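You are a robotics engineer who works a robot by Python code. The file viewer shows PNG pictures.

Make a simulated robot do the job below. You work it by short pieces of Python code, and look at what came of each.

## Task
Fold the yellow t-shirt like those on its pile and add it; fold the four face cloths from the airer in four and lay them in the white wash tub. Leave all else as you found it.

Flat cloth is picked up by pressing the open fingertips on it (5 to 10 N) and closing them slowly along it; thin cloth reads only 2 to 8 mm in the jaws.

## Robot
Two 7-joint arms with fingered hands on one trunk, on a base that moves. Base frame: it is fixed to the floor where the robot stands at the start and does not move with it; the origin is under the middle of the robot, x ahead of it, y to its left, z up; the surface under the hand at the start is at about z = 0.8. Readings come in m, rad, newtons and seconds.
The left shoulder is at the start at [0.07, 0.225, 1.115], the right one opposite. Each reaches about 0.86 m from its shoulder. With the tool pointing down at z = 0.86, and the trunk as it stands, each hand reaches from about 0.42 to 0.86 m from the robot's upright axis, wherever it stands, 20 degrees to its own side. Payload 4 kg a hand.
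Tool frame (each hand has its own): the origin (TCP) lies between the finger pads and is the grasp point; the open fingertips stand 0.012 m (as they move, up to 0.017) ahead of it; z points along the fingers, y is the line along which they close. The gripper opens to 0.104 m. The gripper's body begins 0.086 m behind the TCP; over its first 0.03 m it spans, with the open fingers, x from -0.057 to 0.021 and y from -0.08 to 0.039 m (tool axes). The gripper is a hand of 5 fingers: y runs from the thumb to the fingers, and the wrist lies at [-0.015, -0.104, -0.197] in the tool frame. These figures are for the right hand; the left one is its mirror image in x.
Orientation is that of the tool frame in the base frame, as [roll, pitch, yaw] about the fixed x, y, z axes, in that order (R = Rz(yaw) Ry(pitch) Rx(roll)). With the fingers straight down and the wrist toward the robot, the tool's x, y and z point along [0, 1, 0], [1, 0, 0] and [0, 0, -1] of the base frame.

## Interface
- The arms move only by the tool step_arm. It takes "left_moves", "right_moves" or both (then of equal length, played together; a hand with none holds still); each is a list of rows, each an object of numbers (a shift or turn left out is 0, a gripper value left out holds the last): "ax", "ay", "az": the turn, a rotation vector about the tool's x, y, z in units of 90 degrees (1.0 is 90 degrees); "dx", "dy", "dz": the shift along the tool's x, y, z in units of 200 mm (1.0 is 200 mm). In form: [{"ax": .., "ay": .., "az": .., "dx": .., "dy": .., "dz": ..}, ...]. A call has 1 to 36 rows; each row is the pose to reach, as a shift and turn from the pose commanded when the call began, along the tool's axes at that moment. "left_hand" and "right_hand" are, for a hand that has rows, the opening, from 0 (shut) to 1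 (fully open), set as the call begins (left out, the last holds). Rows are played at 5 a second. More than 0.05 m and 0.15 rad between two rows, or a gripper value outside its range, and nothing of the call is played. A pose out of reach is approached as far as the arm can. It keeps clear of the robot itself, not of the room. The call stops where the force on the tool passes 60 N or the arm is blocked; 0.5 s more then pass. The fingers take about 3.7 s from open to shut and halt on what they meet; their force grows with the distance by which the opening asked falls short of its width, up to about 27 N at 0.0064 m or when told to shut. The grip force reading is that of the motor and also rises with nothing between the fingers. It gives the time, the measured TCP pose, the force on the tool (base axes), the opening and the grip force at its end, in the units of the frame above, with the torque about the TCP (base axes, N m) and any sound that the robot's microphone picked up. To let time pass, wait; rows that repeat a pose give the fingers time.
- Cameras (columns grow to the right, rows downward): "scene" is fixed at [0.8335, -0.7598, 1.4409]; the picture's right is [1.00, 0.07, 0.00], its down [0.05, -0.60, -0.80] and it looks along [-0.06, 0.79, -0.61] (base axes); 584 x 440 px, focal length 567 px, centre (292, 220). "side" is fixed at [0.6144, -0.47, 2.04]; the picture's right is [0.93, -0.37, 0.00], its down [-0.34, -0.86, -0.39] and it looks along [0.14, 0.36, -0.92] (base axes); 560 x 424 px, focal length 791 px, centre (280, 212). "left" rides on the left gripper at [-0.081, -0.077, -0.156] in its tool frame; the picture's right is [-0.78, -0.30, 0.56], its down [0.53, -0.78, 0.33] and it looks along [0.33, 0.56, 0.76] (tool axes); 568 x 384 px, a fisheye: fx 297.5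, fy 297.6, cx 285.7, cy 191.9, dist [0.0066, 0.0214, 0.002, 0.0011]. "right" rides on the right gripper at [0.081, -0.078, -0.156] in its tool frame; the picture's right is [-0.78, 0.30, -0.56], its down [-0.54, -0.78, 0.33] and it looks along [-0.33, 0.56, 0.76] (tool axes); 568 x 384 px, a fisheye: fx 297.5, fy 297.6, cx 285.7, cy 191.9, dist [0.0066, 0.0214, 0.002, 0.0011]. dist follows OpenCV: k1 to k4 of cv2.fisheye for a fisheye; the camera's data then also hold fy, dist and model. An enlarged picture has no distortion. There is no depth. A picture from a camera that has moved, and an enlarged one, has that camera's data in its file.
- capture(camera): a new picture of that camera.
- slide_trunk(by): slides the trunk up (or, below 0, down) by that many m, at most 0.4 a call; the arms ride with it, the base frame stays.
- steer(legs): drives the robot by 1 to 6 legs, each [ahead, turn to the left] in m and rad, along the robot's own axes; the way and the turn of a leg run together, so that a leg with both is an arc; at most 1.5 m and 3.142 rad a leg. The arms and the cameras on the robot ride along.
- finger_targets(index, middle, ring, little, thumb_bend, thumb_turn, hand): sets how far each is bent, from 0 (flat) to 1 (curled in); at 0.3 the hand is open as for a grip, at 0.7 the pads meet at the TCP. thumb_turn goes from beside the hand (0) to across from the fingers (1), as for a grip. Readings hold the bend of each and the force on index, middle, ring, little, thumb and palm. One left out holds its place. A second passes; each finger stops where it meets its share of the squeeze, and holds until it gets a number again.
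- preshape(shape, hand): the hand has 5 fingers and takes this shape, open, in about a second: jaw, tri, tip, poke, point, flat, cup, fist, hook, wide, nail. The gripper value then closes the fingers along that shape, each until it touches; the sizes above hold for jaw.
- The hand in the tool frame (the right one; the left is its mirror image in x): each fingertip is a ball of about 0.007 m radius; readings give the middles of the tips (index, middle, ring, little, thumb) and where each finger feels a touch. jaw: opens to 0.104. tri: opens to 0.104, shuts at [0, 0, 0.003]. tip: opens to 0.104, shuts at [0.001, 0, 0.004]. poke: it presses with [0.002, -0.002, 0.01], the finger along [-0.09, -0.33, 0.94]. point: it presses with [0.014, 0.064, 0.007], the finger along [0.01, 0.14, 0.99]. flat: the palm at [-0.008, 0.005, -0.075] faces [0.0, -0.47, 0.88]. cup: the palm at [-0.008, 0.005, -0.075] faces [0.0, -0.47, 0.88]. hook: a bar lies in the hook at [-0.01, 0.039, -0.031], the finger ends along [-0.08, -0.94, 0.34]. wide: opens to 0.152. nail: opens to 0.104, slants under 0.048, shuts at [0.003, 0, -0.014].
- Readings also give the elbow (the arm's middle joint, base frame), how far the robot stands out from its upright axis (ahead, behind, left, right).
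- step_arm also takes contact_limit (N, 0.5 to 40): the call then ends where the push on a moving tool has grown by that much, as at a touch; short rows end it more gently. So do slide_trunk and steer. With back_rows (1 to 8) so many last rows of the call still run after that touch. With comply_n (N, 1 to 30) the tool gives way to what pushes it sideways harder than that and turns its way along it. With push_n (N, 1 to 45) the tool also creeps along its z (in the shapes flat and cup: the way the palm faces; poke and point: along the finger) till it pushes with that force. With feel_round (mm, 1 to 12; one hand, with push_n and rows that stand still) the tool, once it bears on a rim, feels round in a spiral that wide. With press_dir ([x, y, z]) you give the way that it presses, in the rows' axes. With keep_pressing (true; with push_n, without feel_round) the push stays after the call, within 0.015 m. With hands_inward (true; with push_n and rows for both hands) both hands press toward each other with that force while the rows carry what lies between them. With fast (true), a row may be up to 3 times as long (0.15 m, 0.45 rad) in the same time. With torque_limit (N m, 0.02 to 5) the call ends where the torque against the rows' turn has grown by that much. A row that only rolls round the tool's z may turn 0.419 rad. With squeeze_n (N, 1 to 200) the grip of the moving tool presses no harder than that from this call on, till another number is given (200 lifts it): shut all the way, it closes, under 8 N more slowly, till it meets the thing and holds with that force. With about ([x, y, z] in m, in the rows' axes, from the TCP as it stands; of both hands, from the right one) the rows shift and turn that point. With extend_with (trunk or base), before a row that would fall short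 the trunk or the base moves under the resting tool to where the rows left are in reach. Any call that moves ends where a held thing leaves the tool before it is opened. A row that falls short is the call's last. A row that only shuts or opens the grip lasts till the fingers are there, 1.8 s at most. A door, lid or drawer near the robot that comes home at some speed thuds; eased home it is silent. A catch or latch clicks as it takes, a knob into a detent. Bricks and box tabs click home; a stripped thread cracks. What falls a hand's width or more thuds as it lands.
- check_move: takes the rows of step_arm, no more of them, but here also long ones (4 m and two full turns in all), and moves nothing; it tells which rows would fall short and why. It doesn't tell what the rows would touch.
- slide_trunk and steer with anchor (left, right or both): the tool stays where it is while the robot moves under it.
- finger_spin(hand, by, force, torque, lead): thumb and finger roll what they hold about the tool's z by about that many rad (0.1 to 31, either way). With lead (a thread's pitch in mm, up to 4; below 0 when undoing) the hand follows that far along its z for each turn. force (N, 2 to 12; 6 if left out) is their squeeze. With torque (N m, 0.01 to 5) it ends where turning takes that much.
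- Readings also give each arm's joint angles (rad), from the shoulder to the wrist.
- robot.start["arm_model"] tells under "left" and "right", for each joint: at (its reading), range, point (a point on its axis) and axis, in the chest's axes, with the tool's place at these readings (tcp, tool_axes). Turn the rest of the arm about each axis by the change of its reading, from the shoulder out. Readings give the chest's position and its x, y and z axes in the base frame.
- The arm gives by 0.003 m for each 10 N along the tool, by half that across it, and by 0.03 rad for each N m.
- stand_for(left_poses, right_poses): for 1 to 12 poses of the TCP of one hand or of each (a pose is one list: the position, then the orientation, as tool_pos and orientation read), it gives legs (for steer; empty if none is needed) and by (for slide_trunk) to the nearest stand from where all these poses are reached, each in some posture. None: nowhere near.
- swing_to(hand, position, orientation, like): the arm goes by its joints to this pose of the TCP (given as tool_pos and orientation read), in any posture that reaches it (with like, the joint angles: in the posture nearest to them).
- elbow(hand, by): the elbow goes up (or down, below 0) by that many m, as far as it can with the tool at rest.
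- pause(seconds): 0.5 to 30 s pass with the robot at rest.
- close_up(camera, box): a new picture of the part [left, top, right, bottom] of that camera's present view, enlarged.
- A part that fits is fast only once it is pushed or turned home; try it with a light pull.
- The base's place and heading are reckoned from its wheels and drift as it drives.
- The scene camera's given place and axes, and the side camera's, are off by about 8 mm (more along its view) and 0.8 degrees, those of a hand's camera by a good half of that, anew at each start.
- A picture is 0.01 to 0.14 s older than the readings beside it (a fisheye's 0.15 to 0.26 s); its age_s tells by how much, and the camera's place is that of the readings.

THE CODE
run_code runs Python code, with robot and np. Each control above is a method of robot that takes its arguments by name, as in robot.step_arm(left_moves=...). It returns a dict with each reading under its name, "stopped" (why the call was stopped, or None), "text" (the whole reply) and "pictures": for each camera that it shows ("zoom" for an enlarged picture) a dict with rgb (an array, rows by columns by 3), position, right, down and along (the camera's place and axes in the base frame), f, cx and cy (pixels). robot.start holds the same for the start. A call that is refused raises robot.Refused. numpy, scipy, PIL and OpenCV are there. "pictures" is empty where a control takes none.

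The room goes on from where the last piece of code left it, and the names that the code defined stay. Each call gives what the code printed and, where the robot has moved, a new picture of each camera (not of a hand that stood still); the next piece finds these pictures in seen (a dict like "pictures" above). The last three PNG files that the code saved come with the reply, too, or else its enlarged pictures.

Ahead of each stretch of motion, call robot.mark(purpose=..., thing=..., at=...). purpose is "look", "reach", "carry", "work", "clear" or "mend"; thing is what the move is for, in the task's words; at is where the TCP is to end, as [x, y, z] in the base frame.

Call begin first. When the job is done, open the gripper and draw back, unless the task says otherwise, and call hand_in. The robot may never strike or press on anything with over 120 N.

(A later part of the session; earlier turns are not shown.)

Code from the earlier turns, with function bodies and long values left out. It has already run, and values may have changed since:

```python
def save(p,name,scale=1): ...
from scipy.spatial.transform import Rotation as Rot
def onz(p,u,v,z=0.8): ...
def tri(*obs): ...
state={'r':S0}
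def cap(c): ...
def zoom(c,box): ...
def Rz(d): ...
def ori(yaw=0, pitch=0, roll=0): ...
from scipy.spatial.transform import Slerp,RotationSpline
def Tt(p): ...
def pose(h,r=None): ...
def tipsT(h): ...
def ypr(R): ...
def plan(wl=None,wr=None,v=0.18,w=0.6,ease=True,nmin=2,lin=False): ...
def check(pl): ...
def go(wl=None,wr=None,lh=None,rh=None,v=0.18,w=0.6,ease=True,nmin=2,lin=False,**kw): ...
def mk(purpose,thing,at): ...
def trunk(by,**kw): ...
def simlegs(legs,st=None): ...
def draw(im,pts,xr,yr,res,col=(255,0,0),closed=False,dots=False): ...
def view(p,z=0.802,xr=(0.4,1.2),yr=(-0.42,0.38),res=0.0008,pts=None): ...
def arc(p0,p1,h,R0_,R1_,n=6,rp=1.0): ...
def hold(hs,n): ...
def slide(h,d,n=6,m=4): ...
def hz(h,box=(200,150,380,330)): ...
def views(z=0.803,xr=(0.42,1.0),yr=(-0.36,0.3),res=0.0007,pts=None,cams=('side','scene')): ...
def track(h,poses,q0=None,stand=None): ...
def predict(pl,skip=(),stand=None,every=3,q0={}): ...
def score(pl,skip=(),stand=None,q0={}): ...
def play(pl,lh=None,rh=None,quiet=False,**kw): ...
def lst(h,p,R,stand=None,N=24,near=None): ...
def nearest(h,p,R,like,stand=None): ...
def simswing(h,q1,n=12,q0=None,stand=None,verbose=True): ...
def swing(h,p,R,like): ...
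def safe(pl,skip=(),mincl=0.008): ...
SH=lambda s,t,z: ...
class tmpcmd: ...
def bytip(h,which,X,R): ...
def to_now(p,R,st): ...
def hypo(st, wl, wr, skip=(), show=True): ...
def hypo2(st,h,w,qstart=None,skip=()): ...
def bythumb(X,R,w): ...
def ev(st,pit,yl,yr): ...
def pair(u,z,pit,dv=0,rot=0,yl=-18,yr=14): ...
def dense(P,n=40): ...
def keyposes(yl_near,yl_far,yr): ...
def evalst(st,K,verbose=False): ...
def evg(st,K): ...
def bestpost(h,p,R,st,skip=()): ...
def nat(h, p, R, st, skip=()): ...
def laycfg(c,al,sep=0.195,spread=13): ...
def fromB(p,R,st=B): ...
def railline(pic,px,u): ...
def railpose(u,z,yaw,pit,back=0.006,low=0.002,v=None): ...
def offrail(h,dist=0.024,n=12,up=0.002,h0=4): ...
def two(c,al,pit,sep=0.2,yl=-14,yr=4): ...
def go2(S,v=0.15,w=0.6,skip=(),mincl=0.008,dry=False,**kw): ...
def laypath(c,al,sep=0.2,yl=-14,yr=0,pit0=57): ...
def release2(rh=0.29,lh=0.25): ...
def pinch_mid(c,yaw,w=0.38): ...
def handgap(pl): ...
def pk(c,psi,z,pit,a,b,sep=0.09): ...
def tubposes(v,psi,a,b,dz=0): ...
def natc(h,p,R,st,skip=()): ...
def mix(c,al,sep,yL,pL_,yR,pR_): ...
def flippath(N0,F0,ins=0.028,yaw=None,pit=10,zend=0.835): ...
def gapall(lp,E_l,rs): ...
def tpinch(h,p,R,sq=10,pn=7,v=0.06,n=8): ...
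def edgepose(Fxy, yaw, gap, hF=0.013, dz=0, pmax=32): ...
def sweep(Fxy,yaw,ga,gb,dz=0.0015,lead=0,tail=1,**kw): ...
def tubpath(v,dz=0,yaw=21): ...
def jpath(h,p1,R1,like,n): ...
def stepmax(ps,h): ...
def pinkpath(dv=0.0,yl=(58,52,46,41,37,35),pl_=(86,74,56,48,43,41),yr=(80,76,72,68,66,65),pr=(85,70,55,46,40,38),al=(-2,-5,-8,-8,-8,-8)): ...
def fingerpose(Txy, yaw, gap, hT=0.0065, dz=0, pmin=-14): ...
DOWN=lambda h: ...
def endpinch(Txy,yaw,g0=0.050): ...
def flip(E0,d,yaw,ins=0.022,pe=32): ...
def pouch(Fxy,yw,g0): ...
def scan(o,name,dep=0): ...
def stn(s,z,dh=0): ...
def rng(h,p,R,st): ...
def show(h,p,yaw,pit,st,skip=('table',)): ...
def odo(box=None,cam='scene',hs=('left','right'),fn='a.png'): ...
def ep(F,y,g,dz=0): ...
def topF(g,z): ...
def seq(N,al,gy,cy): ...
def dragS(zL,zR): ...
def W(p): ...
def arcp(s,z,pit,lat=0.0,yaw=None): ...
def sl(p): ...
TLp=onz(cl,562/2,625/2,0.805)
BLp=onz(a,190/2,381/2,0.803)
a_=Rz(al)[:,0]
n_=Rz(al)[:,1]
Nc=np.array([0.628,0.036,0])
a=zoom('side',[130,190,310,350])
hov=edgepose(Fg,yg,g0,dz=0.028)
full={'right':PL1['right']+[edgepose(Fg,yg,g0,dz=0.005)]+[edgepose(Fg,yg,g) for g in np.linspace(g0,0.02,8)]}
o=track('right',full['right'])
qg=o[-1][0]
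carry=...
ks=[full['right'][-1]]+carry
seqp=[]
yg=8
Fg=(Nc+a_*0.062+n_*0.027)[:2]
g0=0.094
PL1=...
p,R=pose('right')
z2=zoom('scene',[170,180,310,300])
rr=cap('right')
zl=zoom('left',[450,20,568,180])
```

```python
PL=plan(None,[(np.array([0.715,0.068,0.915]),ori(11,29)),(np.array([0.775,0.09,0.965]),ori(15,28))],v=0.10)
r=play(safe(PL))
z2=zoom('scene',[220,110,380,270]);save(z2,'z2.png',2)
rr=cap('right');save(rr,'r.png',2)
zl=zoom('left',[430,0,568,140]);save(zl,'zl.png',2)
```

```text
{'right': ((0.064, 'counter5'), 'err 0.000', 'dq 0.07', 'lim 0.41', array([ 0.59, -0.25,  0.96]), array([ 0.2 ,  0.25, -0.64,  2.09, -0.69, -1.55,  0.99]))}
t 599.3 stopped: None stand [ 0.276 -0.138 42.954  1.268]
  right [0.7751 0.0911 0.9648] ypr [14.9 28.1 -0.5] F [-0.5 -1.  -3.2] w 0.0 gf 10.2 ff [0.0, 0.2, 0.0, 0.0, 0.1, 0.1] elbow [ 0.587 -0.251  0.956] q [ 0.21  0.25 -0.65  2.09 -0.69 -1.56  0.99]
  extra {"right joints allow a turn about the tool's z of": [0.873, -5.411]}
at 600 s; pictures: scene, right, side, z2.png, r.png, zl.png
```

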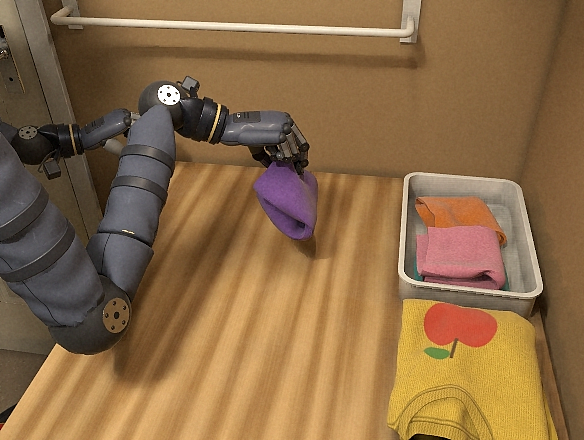

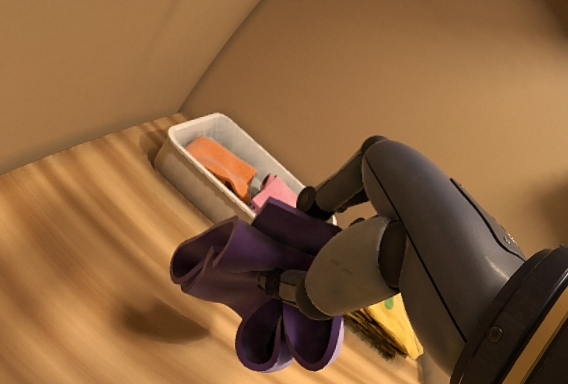

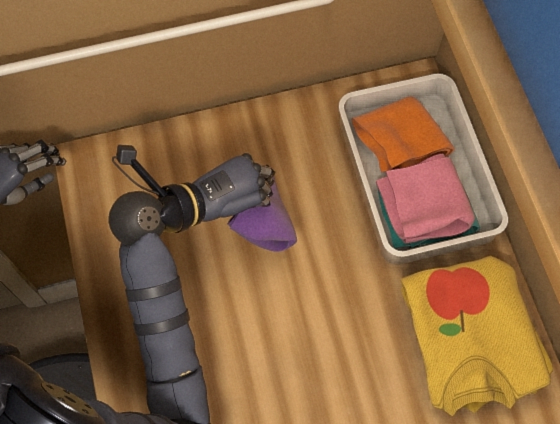

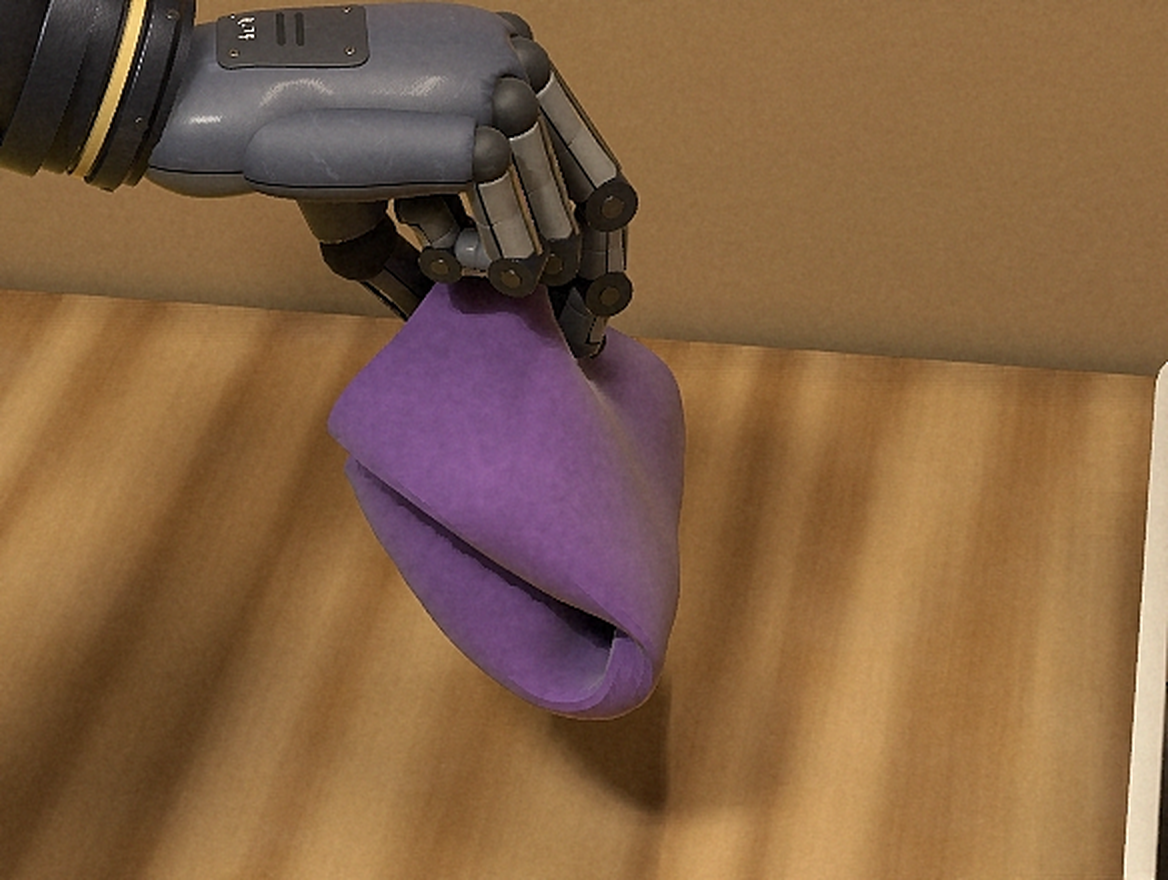

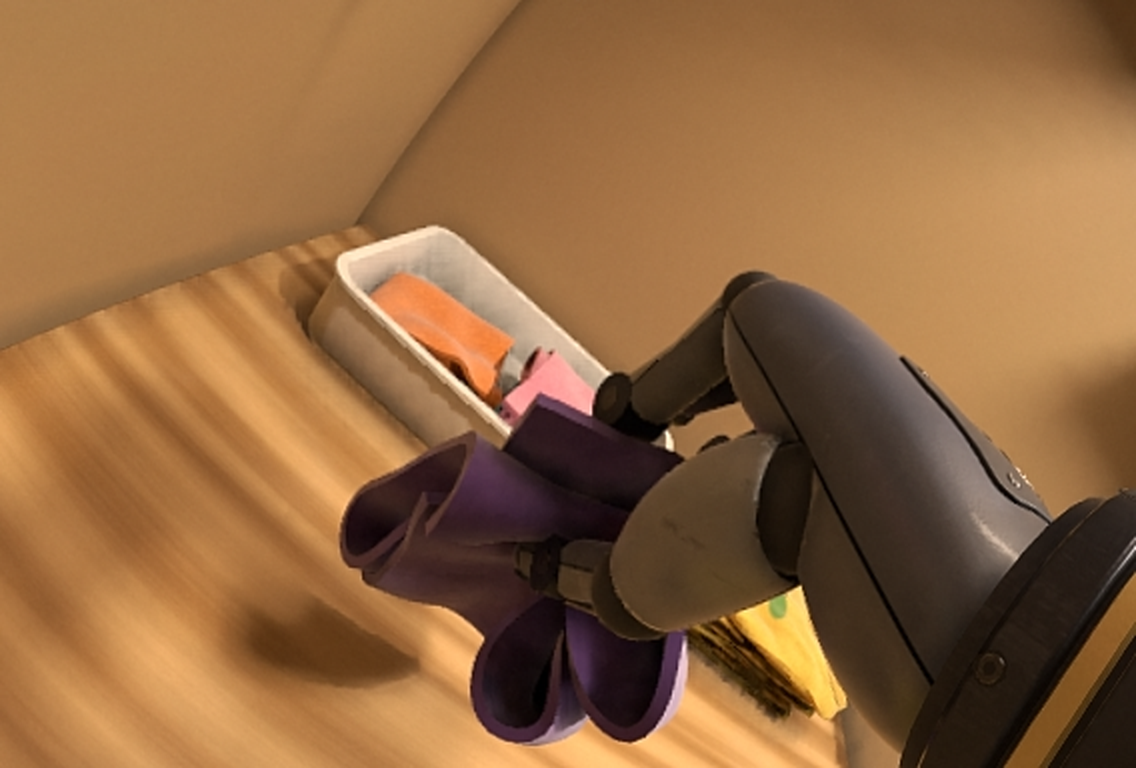

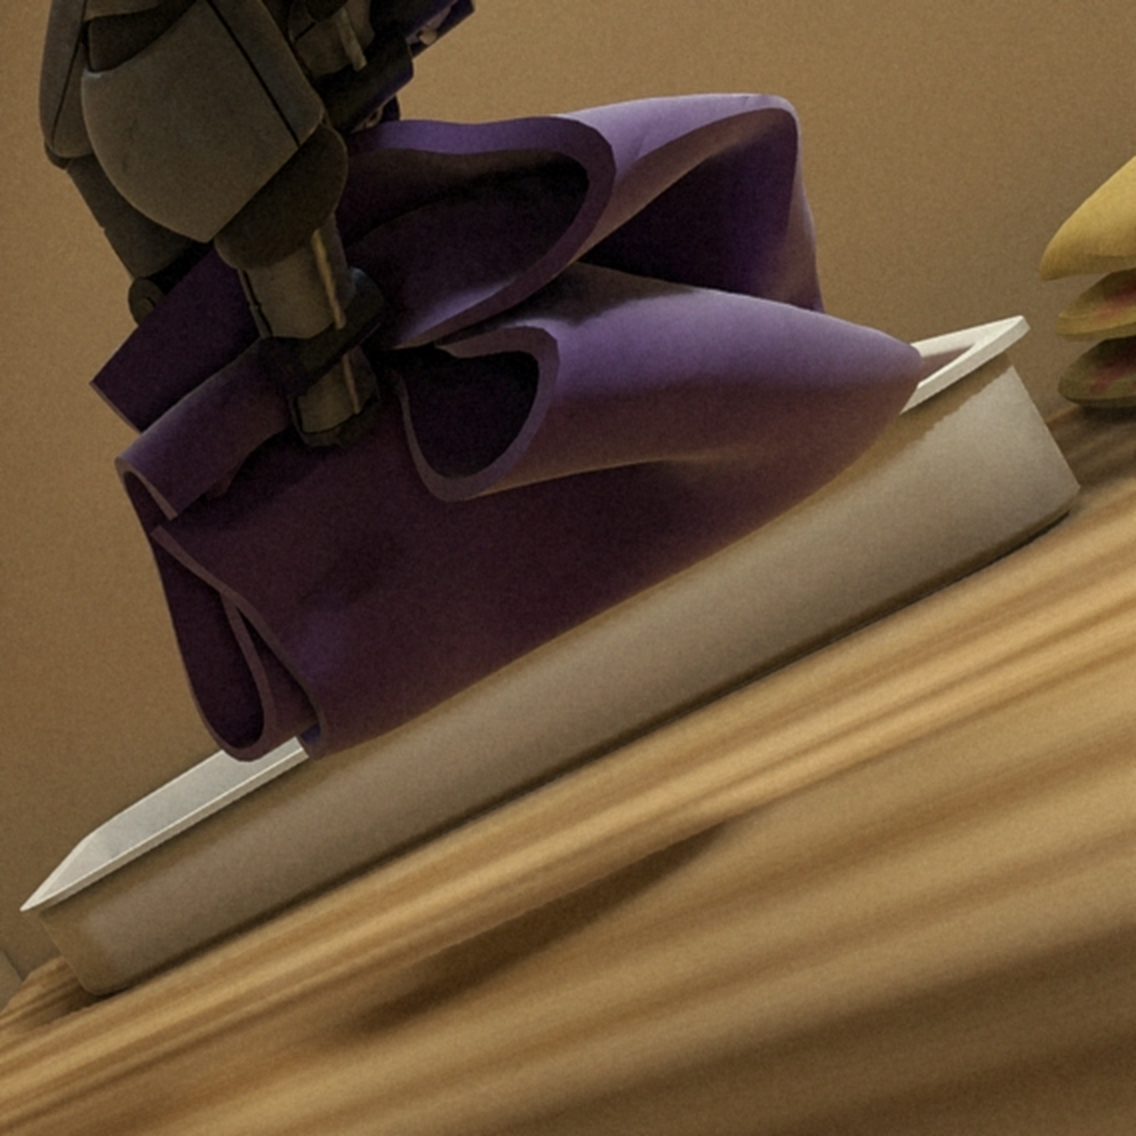

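```python
p,R=pose('right')
for nm,obs in [('right spine',[(z2,600/2,716/2),(zl,918/2,362/2)]),('left spine',[(zl,245/2,760/2),(rr,346/2,558/2)]),('right loop',[(z2,330/2,430/2),(zl,610/2,165/2)])]:
    X,e=tri(*obs);print(nm,X.round(4),(X-p).round(4),e)
zs=zoom('scene',[390,160,550,290]);aa=zoom('side',[330,60,520,270])
print('orange loop',tri((zs,222/2,255/2),(aa,281/2,236/2)),'orange spine R',tri((zs,800/2,485/2),(aa,690/2,355/2)),'spine L',tri((zs,615/2,247/2),(aa,522/2,147/2)))
print('pink corner',tri((zs,301/2,453/2),(aa,421/2,450/2)))
tp=[(np.array([0.88,0.135,0.995]),ori(18,27)),(np.array([0.985,0.178,0.995]),ori(18,29)),(np.array([1.062,0.205,0.968]),ori(14,33)),(np.array([1.080,0.212,0.930]),ori(11,34)),(np.array([1.068,0.212,0.900]),ori(11,32)),(np.array([1.054,0.211,0.880]),ori(12,28))]
PL=plan(None,tp,v=0.11);predict(PL,skip=('tub',),every=2);check(PL)
```

```text
right spine [0.7949 0.0136 0.8814] [ 0.0198 -0.0774 -0.0834] [0.001, 0.001]
left spine [0.7617 0.1364 0.8877] [-0.0134  0.0453 -0.0771] [0.0036, 0.0036]
right loop [0.7129 0.0443 0.9517] [-0.0622 -0.0468 -0.0131] [0.0013, 0.0013]
orange loop (array([0.97606835, 0.24167361, 0.82154796]), [0.001, 0.001]) orange spine R (array([1.1169533 , 0.12971511, 0.84456578]), [0.0011, 0.0011]) spine L (array([1.08571776, 0.25191612, 0.82948112]), [0.0024, 0.0024])
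pink corner (array([0.99282944, 0.11359741, 0.8524024 ]), [0.0001, 0.0001])
right 1 [0.79  0.097 0.971] elbow [ 0.6  -0.24  0.96] q [ 0.24  0.25 -0.61  2.07 -0.64 -1.54  0.97] err 0.0 0.0 (0.101, 'counter5')
right 3 [0.827 0.113 0.986] elbow [ 0.62 -0.23  0.97] q [ 0.33  0.26 -0.55  1.99 -0.54 -1.5   0.93] err 0.0 0.0 (0.095, 'rail16')
right 5 [0.866 0.129 0.994] elbow [ 0.64 -0.21  0.98] q [ 0.42  0.27 -0.51  1.88 -0.45 -1.43  0.89] err 0.0 0.0 (0.081, 'rail16')
right 7 [0.904 0.145 0.995] elbow [ 0.66 -0.2   1.  ] q [ 0.5   0.27 -0.48  1.75 -0.4  -1.34  0.89] err 0.0 0.0 (0.066, 'rail16')
right 9 [0.944 0.162 0.995] elbow [ 0.67 -0.18  1.01] q [ 0.58  0.27 -0.47  1.59 -0.38 -1.24  0.89] err 0.0 0.0 (0.05, 'rail16')
right 11 [0.983 0.177 0.995] elbow [ 0.69 -0.17  1.03] q [ 0.67  0.26 -0.46  1.42 -0.36 -1.14  0.9 ] err 0.0 0.0 (0.036, 'rail16')
right 13 [1.025 0.192 0.988] elbow [ 0.7  -0.14  1.05] q [ 0.76  0.22 -0.47  1.19 -0.43 -1.01  0.98] err 0.0 0.0 (0.023, 'rail16')
right 15 [1.061 0.204 0.969] elbow [ 0.7  -0.11  1.07] q [ 0.85  0.17 -0.48  0.91 -0.54 -0.87  1.12] err 0.0 0.0 (0.031, 'rail16')
right 17 [1.08  0.212 0.932] elbow [ 0.7  -0.08  1.09] q [ 0.96  0.09 -0.52  0.55 -0.74 -0.74  1.39] err 0.0 0.0 (0.057, 'wall16')
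right 19 [1.064 0.212 0.894] elbow [ 0.69 -0.07  1.09] q [ 0.96  0.06 -0.52  0.46 -0.75 -0.71  1.44] err 0.0 0.0 (0.056, 'wall16')
right 21 [1.054 0.211 0.88 ] elbow [ 0.69 -0.08  1.09] q [ 0.93  0.06 -0.5   0.49 -0.7  -0.71  1.37] err 0.0 0.0 (0.058, 'wall16')
22 rows: every row is in reach
right fingertips at the last pose, as now bent (base frame): [[1.074, 0.103, 0.877], [1.077, 0.088, 0.875], [1.039, 0.065, 0.935], [1.037, 0.053, 0.939], [1.055, 0.092, 0.866]]
at 600 s; pictures: scene, side, 1138_zoom.png, 1139_zoom.png
```

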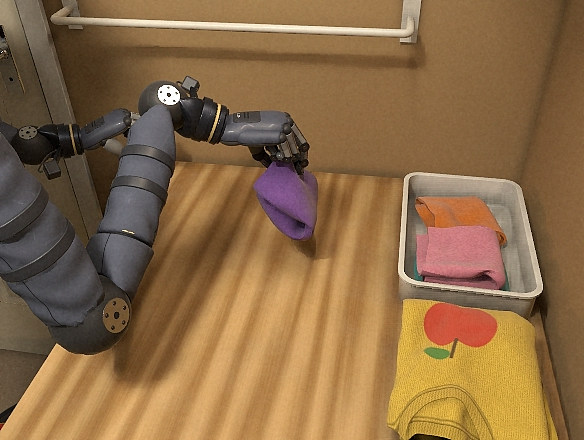

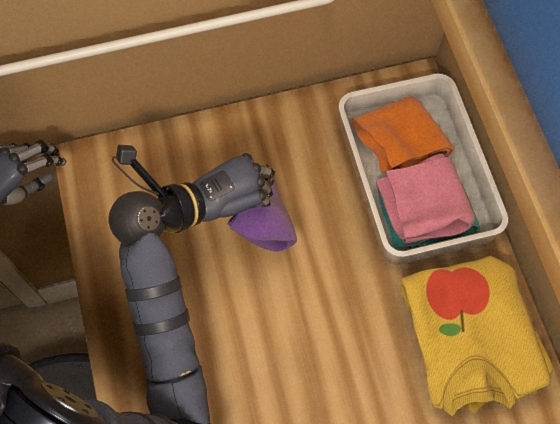

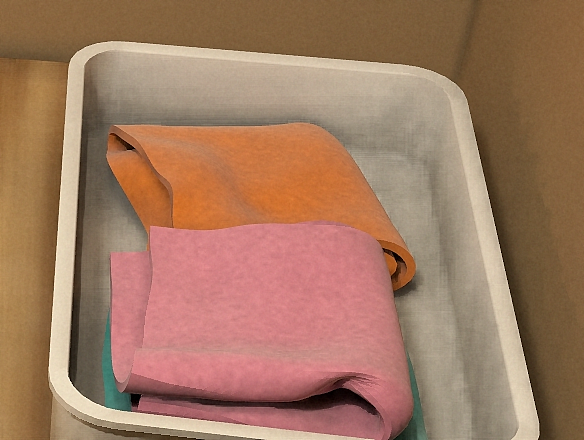

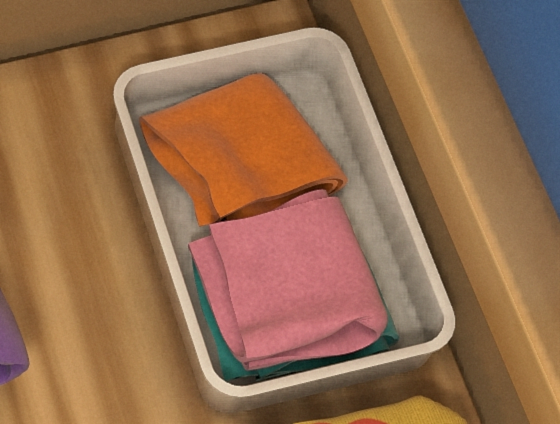

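```python
tp=[(np.array([0.88,0.135,0.993]),ori(18,29)),(np.array([0.985,0.175,0.990]),ori(18,34)),(np.array([1.062,0.200,0.960]),ori(14,41)),(np.array([1.086,0.207,0.922]),ori(11,43)),(np.array([1.072,0.207,0.895]),ori(12,37)),(np.array([1.056,0.206,0.880]),ori(13,31))]
PL=plan(None,tp,v=0.10)
r=play(safe(PL,skip=('tub',)))
z2=zoom('scene',[370,120,550,290]);save(z2,'z2.png',2)
rr=cap('right');save(rr,'r.png',2)
a=zoom('side',[330,60,520,270]);save(a,'a.png',2)
```

```text
{'right': ((0.043, 'rail16'), 'err 0.000', 'dq 0.23', 'lim 0.38', array([ 0.69, -0.09,  1.07]), array([ 0.88,  0.08, -0.47,  0.55, -0.79, -0.69,  1.4 ]))}
t 604.7 stopped: None stand [ 0.275 -0.138 42.954  1.268]
  right [1.0554 0.2062 0.8789] ypr [13.  31.2 -0.4] F [ 0.7 -0.8 -1.6] w 0.0 gf 10.3 ff [0.0, 0.1, 0.1, 0.0, 0.0, 0.1] elbow [ 0.685 -0.086  1.072] q [ 0.88  0.07 -0.46  0.55 -0.81 -0.69  1.41]
  extra {"right joints allow a turn about the tool's z of": [0.175, -0.873]}
at 605 s; pictures: scene, right, side, z2.png, r.png, a.png
```

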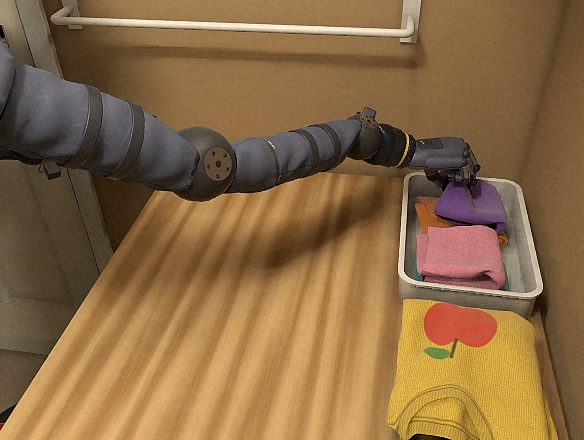

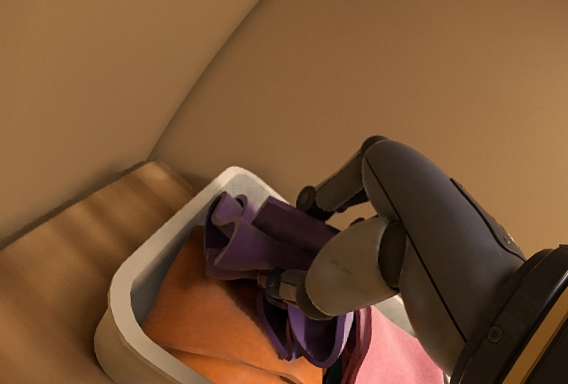

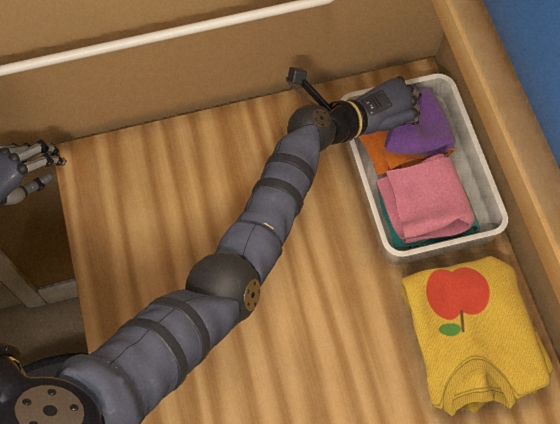

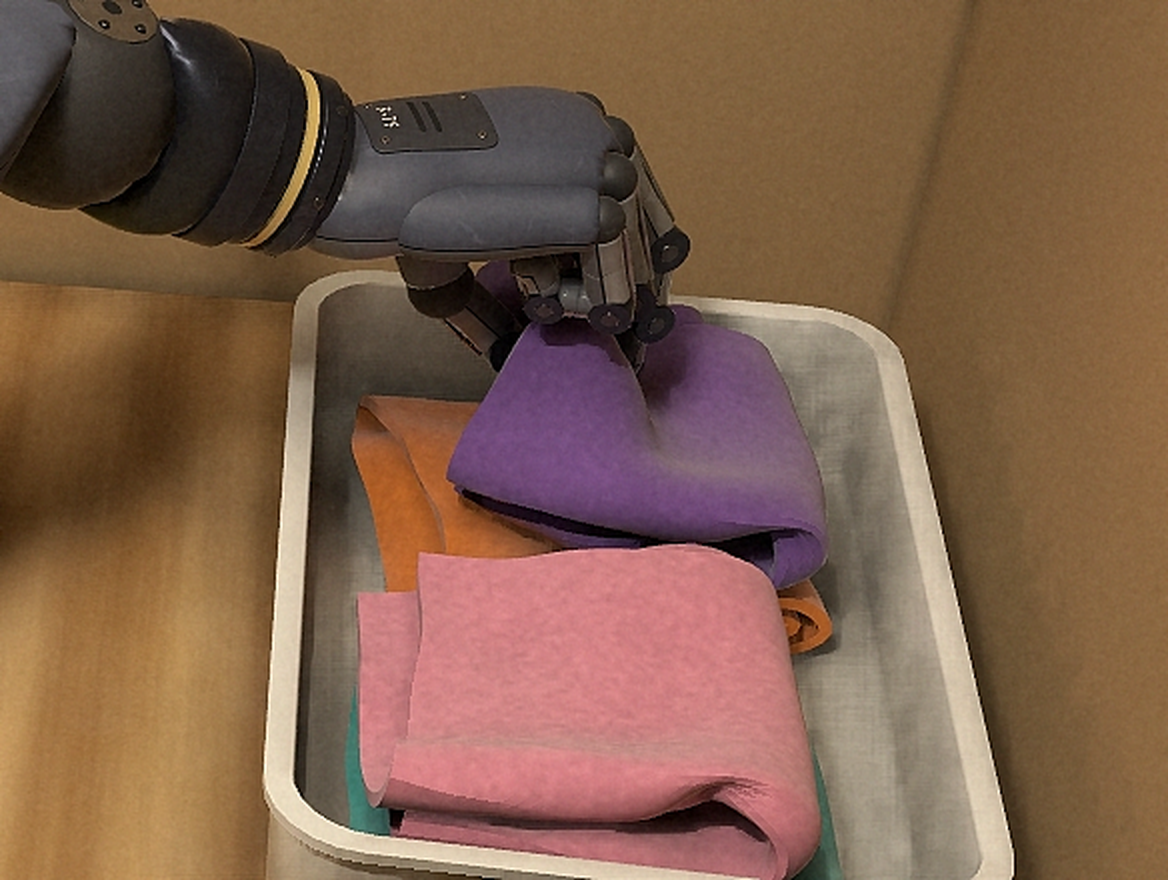

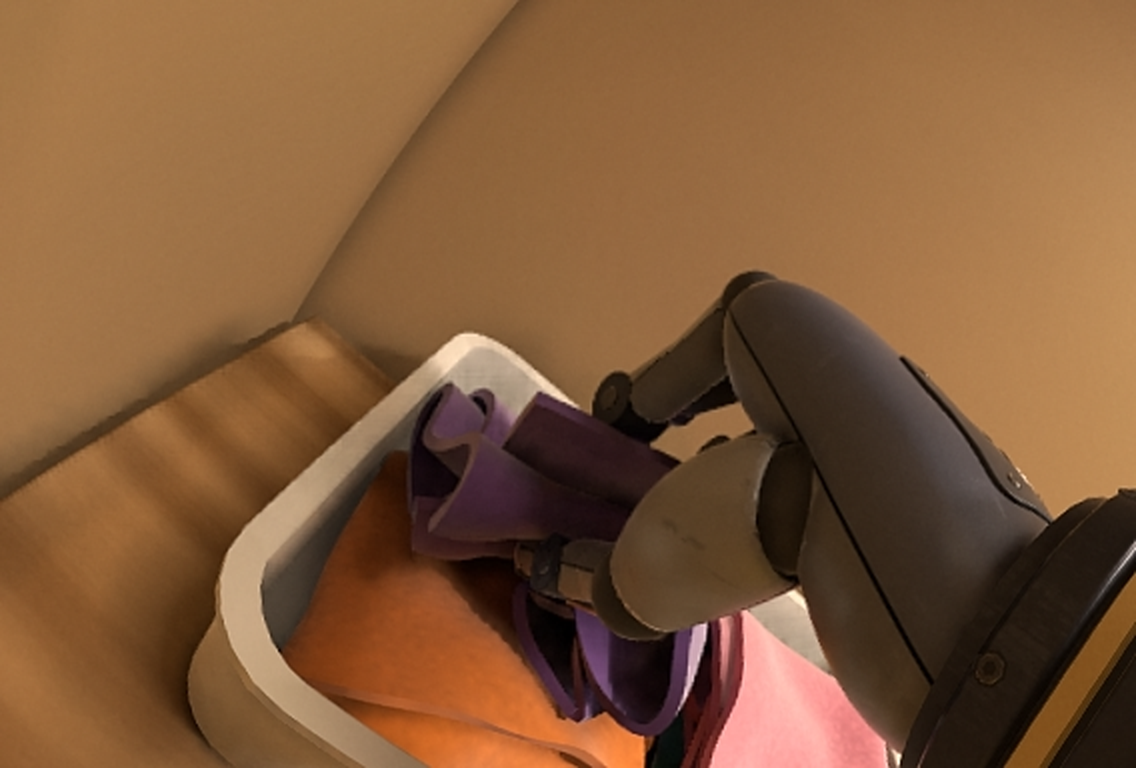

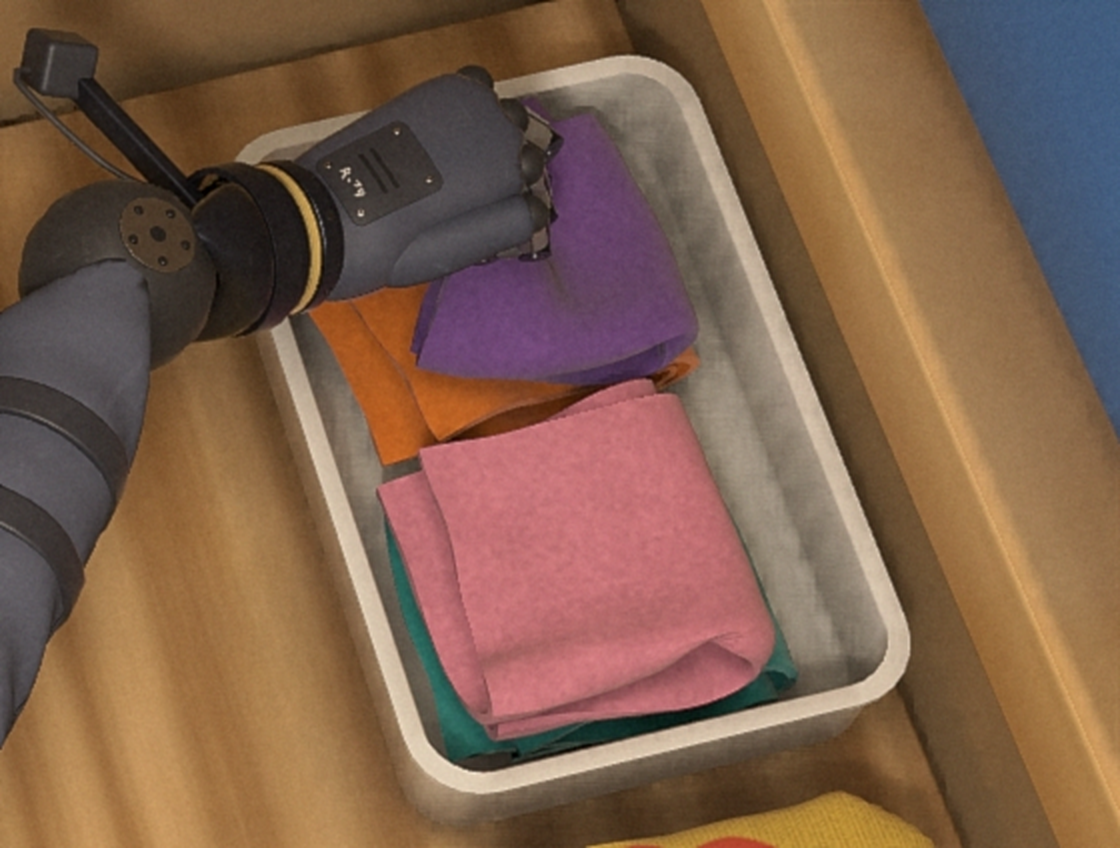

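```python
Ft=np.array([1.055,0.205]);yt=13
pe=edgepose(Ft,yt,0.02,dz=0.038,pmax=27)
print(pe[0])
r=play(safe(plan(None,[pe],v=0.05,w=0.3),skip=('tub',)))
mk('clear','purple face cloth',[1.02,0.198,0.92])
gs=np.linspace(0.02,0.074,10)[1:]
PL={'right':[edgepose(Ft,yt,g,dz=0.038+0.003*(g-0.02)/0.054,pmax=27) for g in gs]}
print(score(PL,('tub',)))
r=play(PL,rh=(0.074-0.0155)/0.104)
z2=zoom('scene',[370,120,550,290]);save(z2,'z2.png',2)
rr=cap('right');save(rr,'r.png',2)
a=zoom('side',[330,60,520,270]);save(a,'a.png',2)
```

```text
[1.0443277  0.20253611 0.85686962]
{'right': ((0.067, 'wall16'), 'err 0.000', 'dq 0.03', 'lim 0.46', array([ 0.68, -0.09,  1.07]), array([ 0.87,  0.06, -0.43,  0.53, -0.74, -0.69,  1.35]))}
t 605.9 stopped: None stand [ 0.275 -0.138 42.954  1.268]
  right [1.0442 0.2028 0.8573] ypr [12.8 26.9 -0.2] F [0.5 0.5 0.9] w 0.0 gf 10.0 ff [0.0, 0.0, 0.1, 0.0, 0.0, 0.0] elbow [ 0.68  -0.084  1.07 ] q [ 0.87  0.06 -0.43  0.53 -0.74 -0.69  1.34]
  extra {"right joints allow a turn about the tool's z of": [0.175, -0.698]}
{'right': ((0.067, 'wall16'), 'err 0.000', 'dq 0.14', 'lim 0.46', array([ 0.68, -0.08,  1.07]), array([ 0.89,  0.06, -0.3 ,  0.63, -0.37, -0.87,  0.91]))}
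t 608.0 stopped: None stand [ 0.275 -0.138 42.954  1.268]
  right [1.019  0.1967 0.8573] ypr [12.9 11.5 -0.3] F [-1.1  0.1 -2. ] w 0.0595 gf 0.0 ff [0.0, 0.0, 0.0, 0.0, 0.0, 0.0] elbow [ 0.683 -0.082  1.074] q [ 0.88  0.05 -0.3   0.63 -0.38 -0.87  0.92]
  extra {"right joints allow a turn about the tool's z of": [0.349, -1.047]}
at 608 s; pictures: scene, right, side, z2.png, r.png, a.png
```

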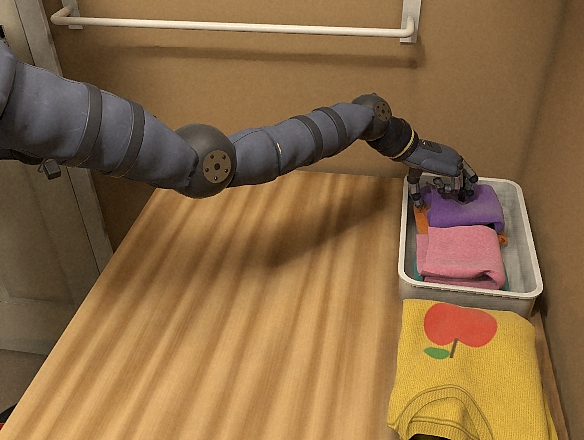

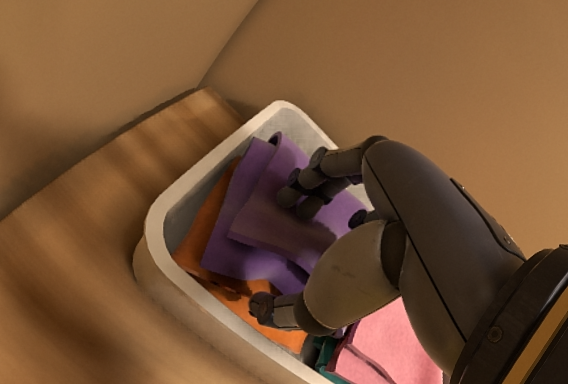

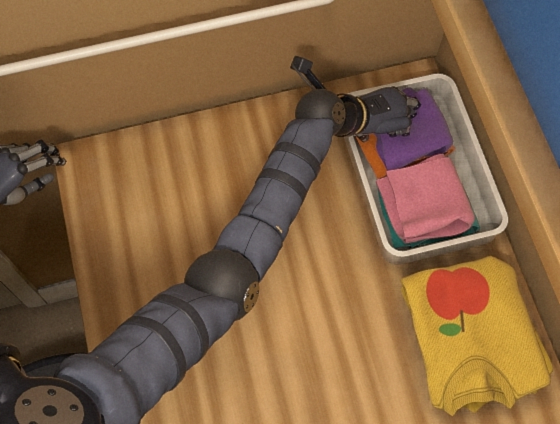

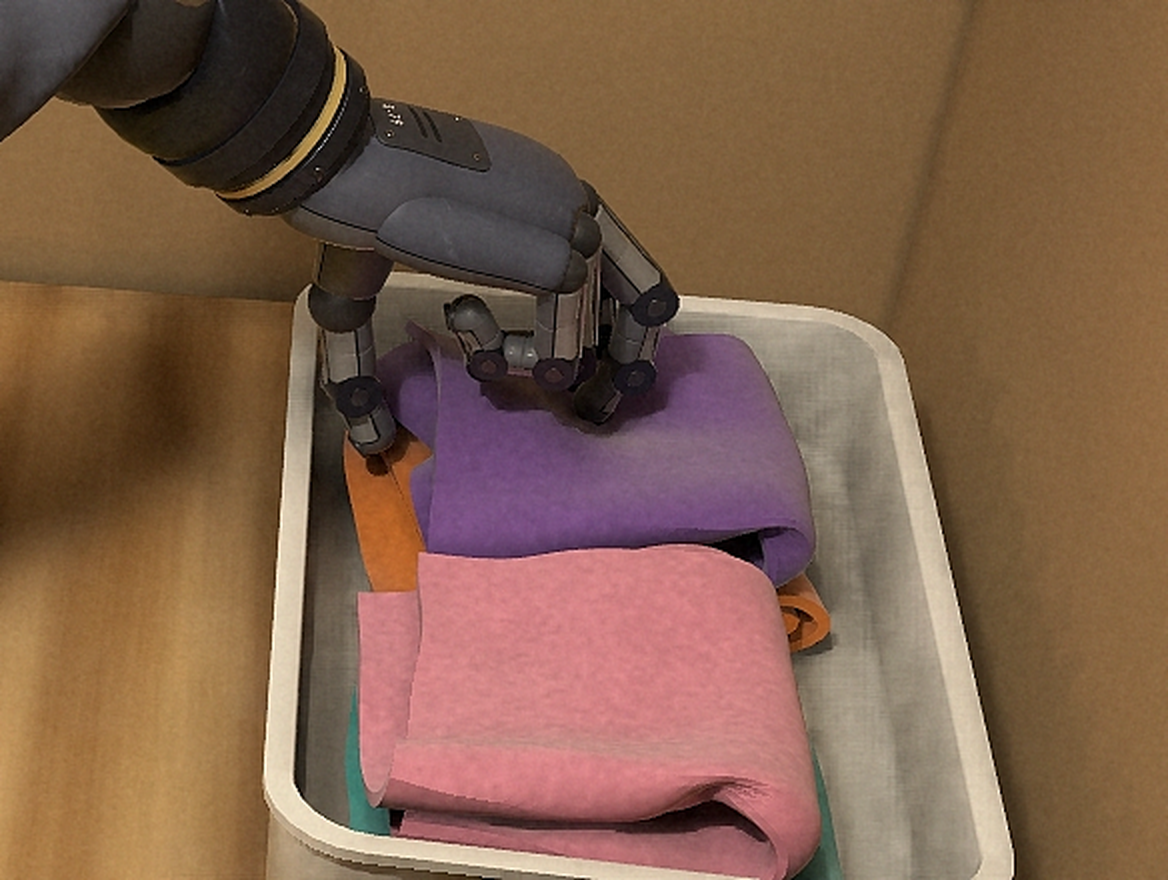

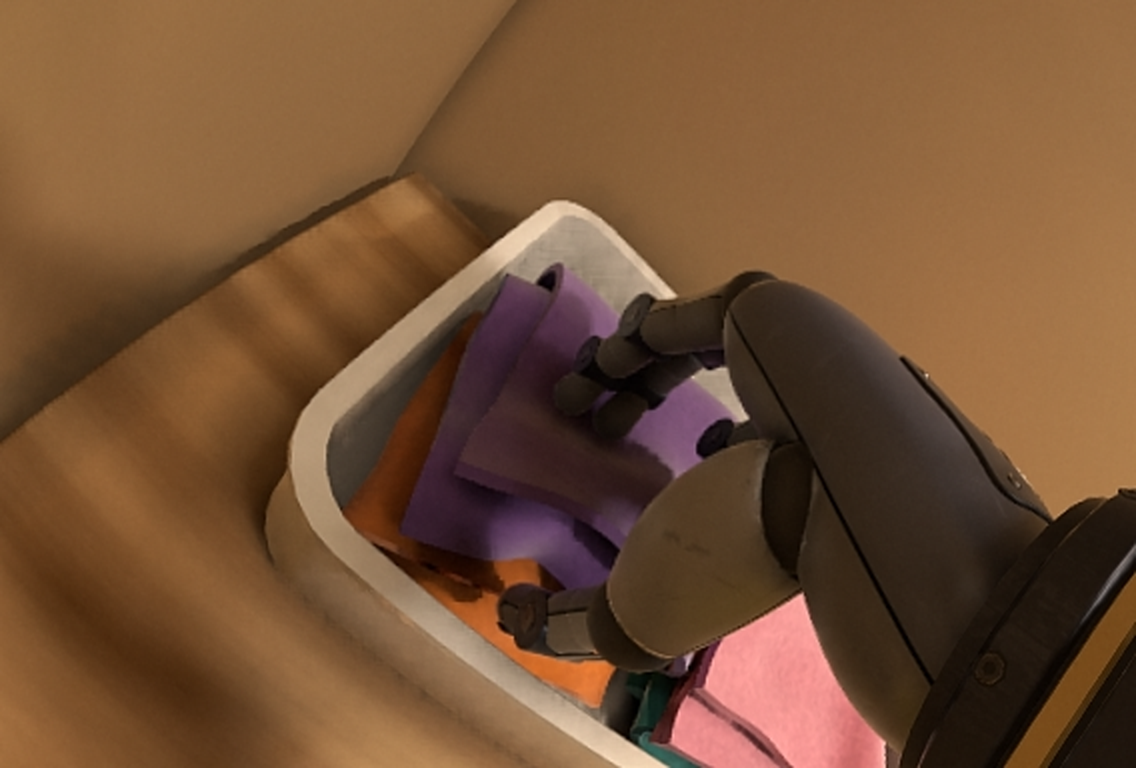

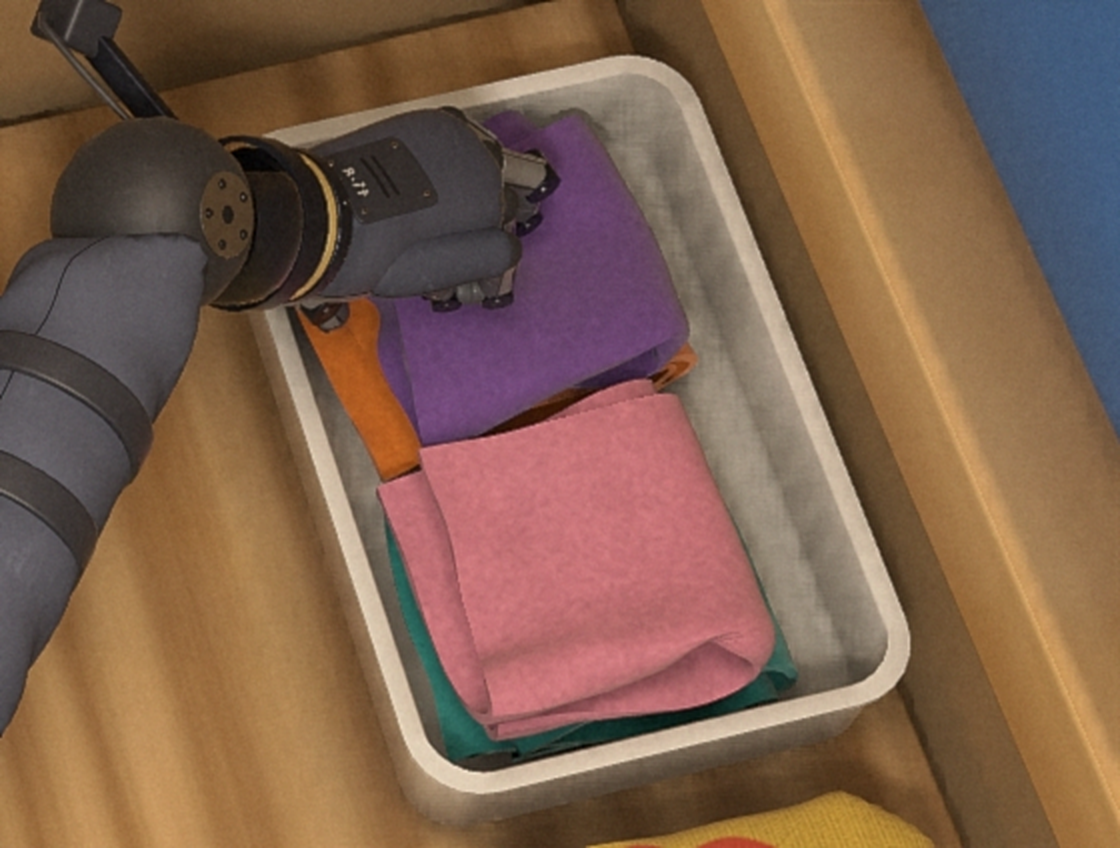

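```python
import inspect
p,R=pose('right'); print(p)
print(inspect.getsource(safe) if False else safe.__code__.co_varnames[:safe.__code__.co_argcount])
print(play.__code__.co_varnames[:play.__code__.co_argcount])
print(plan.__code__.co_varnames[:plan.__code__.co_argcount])
PL=plan(None,[(p+[-0.004,-0.002,0.035],ori(15,13)),(np.array([1.0,0.165,0.935]),ori(23,19)),(np.array([0.90,0.07,0.975]),ori(40,28))],v=0.13)
try:
    PL2=safe(PL,skip=('tub',))
    print('safe ok')
except Exception as e:
    print('ERR',e)
```

```text
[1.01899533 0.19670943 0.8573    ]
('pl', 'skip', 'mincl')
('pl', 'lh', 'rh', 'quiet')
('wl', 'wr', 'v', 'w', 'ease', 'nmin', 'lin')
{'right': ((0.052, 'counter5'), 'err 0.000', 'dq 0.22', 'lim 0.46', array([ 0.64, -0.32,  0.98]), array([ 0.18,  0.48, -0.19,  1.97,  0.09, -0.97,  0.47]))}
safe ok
at 608 s; pictures: scene, side
```

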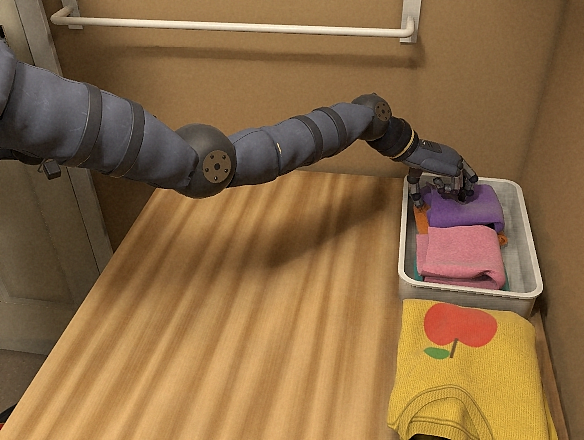

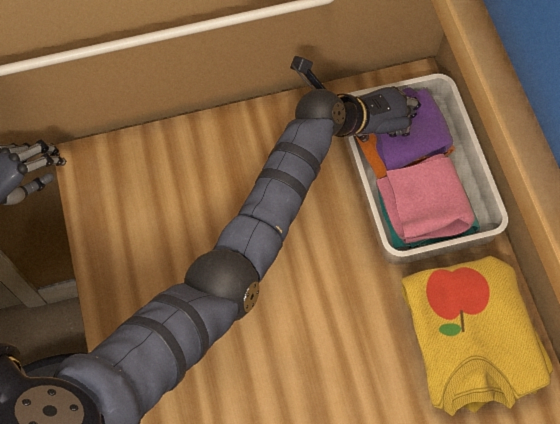

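```python
mk('clear','purple face cloth',[0.90,0.07,0.975])
r=play(PL2)
print(pose('right')[0])
zoom('scene',[390,160,550,320]); zoom('side',[330,60,530,280])
```

```text
t 610.9 stopped: None stand [ 0.275 -0.139 42.954  1.268]
  right [0.8997 0.0702 0.9759] ypr [40.  28.  -0.3] F [-1.1 -0.6 -1.7] w 0.0595 gf 0.1 ff [0.1, 0.0, 0.0, 0.0, 0.0, 0.0] elbow [ 0.649 -0.325  0.993] q [ 0.2   0.54 -0.24  1.98  0.08 -0.97  0.55]
  extra {"right joints allow a turn about the tool's z of": [1.396, -4.014]}
[0.89965155 0.07023386 0.9759    ]
at 611 s; pictures: scene, right, side, 1158_zoom.png, 1159_zoom.png
```

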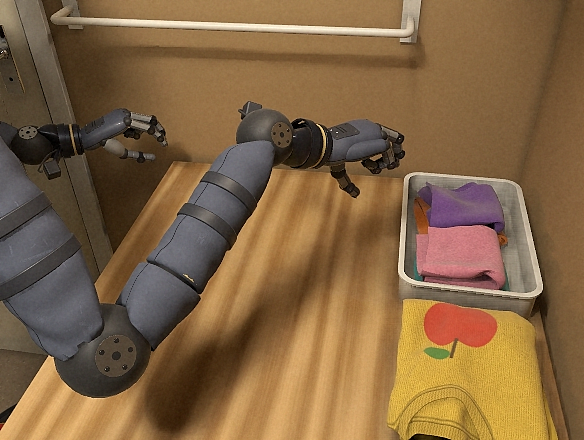

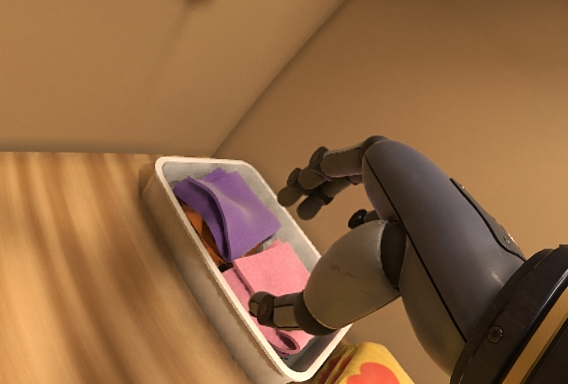

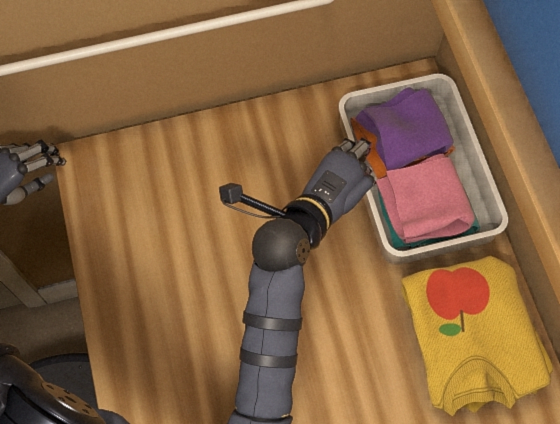

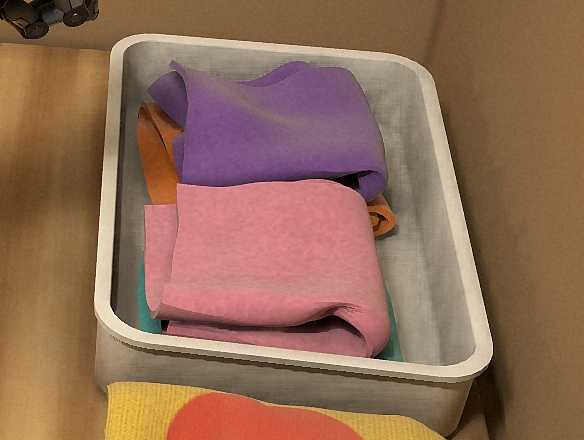

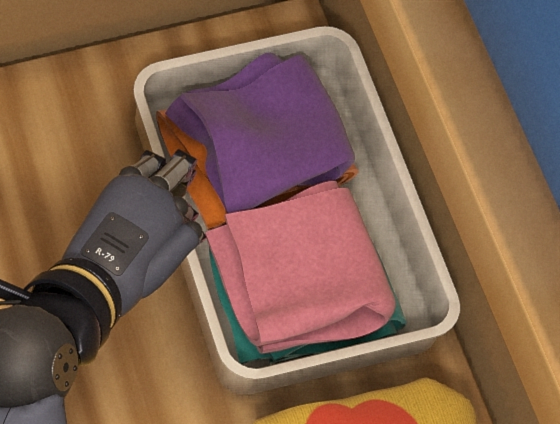

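```python
zoom('right',[130,140,360,384]); zoom('scene',[370,285,584,440]); zoom('side',[385,235,560,424])
print(pose('left')[0], pose('right')[0])
```

```text
[0.46806625 0.24507247 0.8846    ] [0.89965155 0.07023386 0.9759    ]
at 611 s; pictures: 1161_zoom.png, 1162_zoom.png, 1163_zoom.png
```

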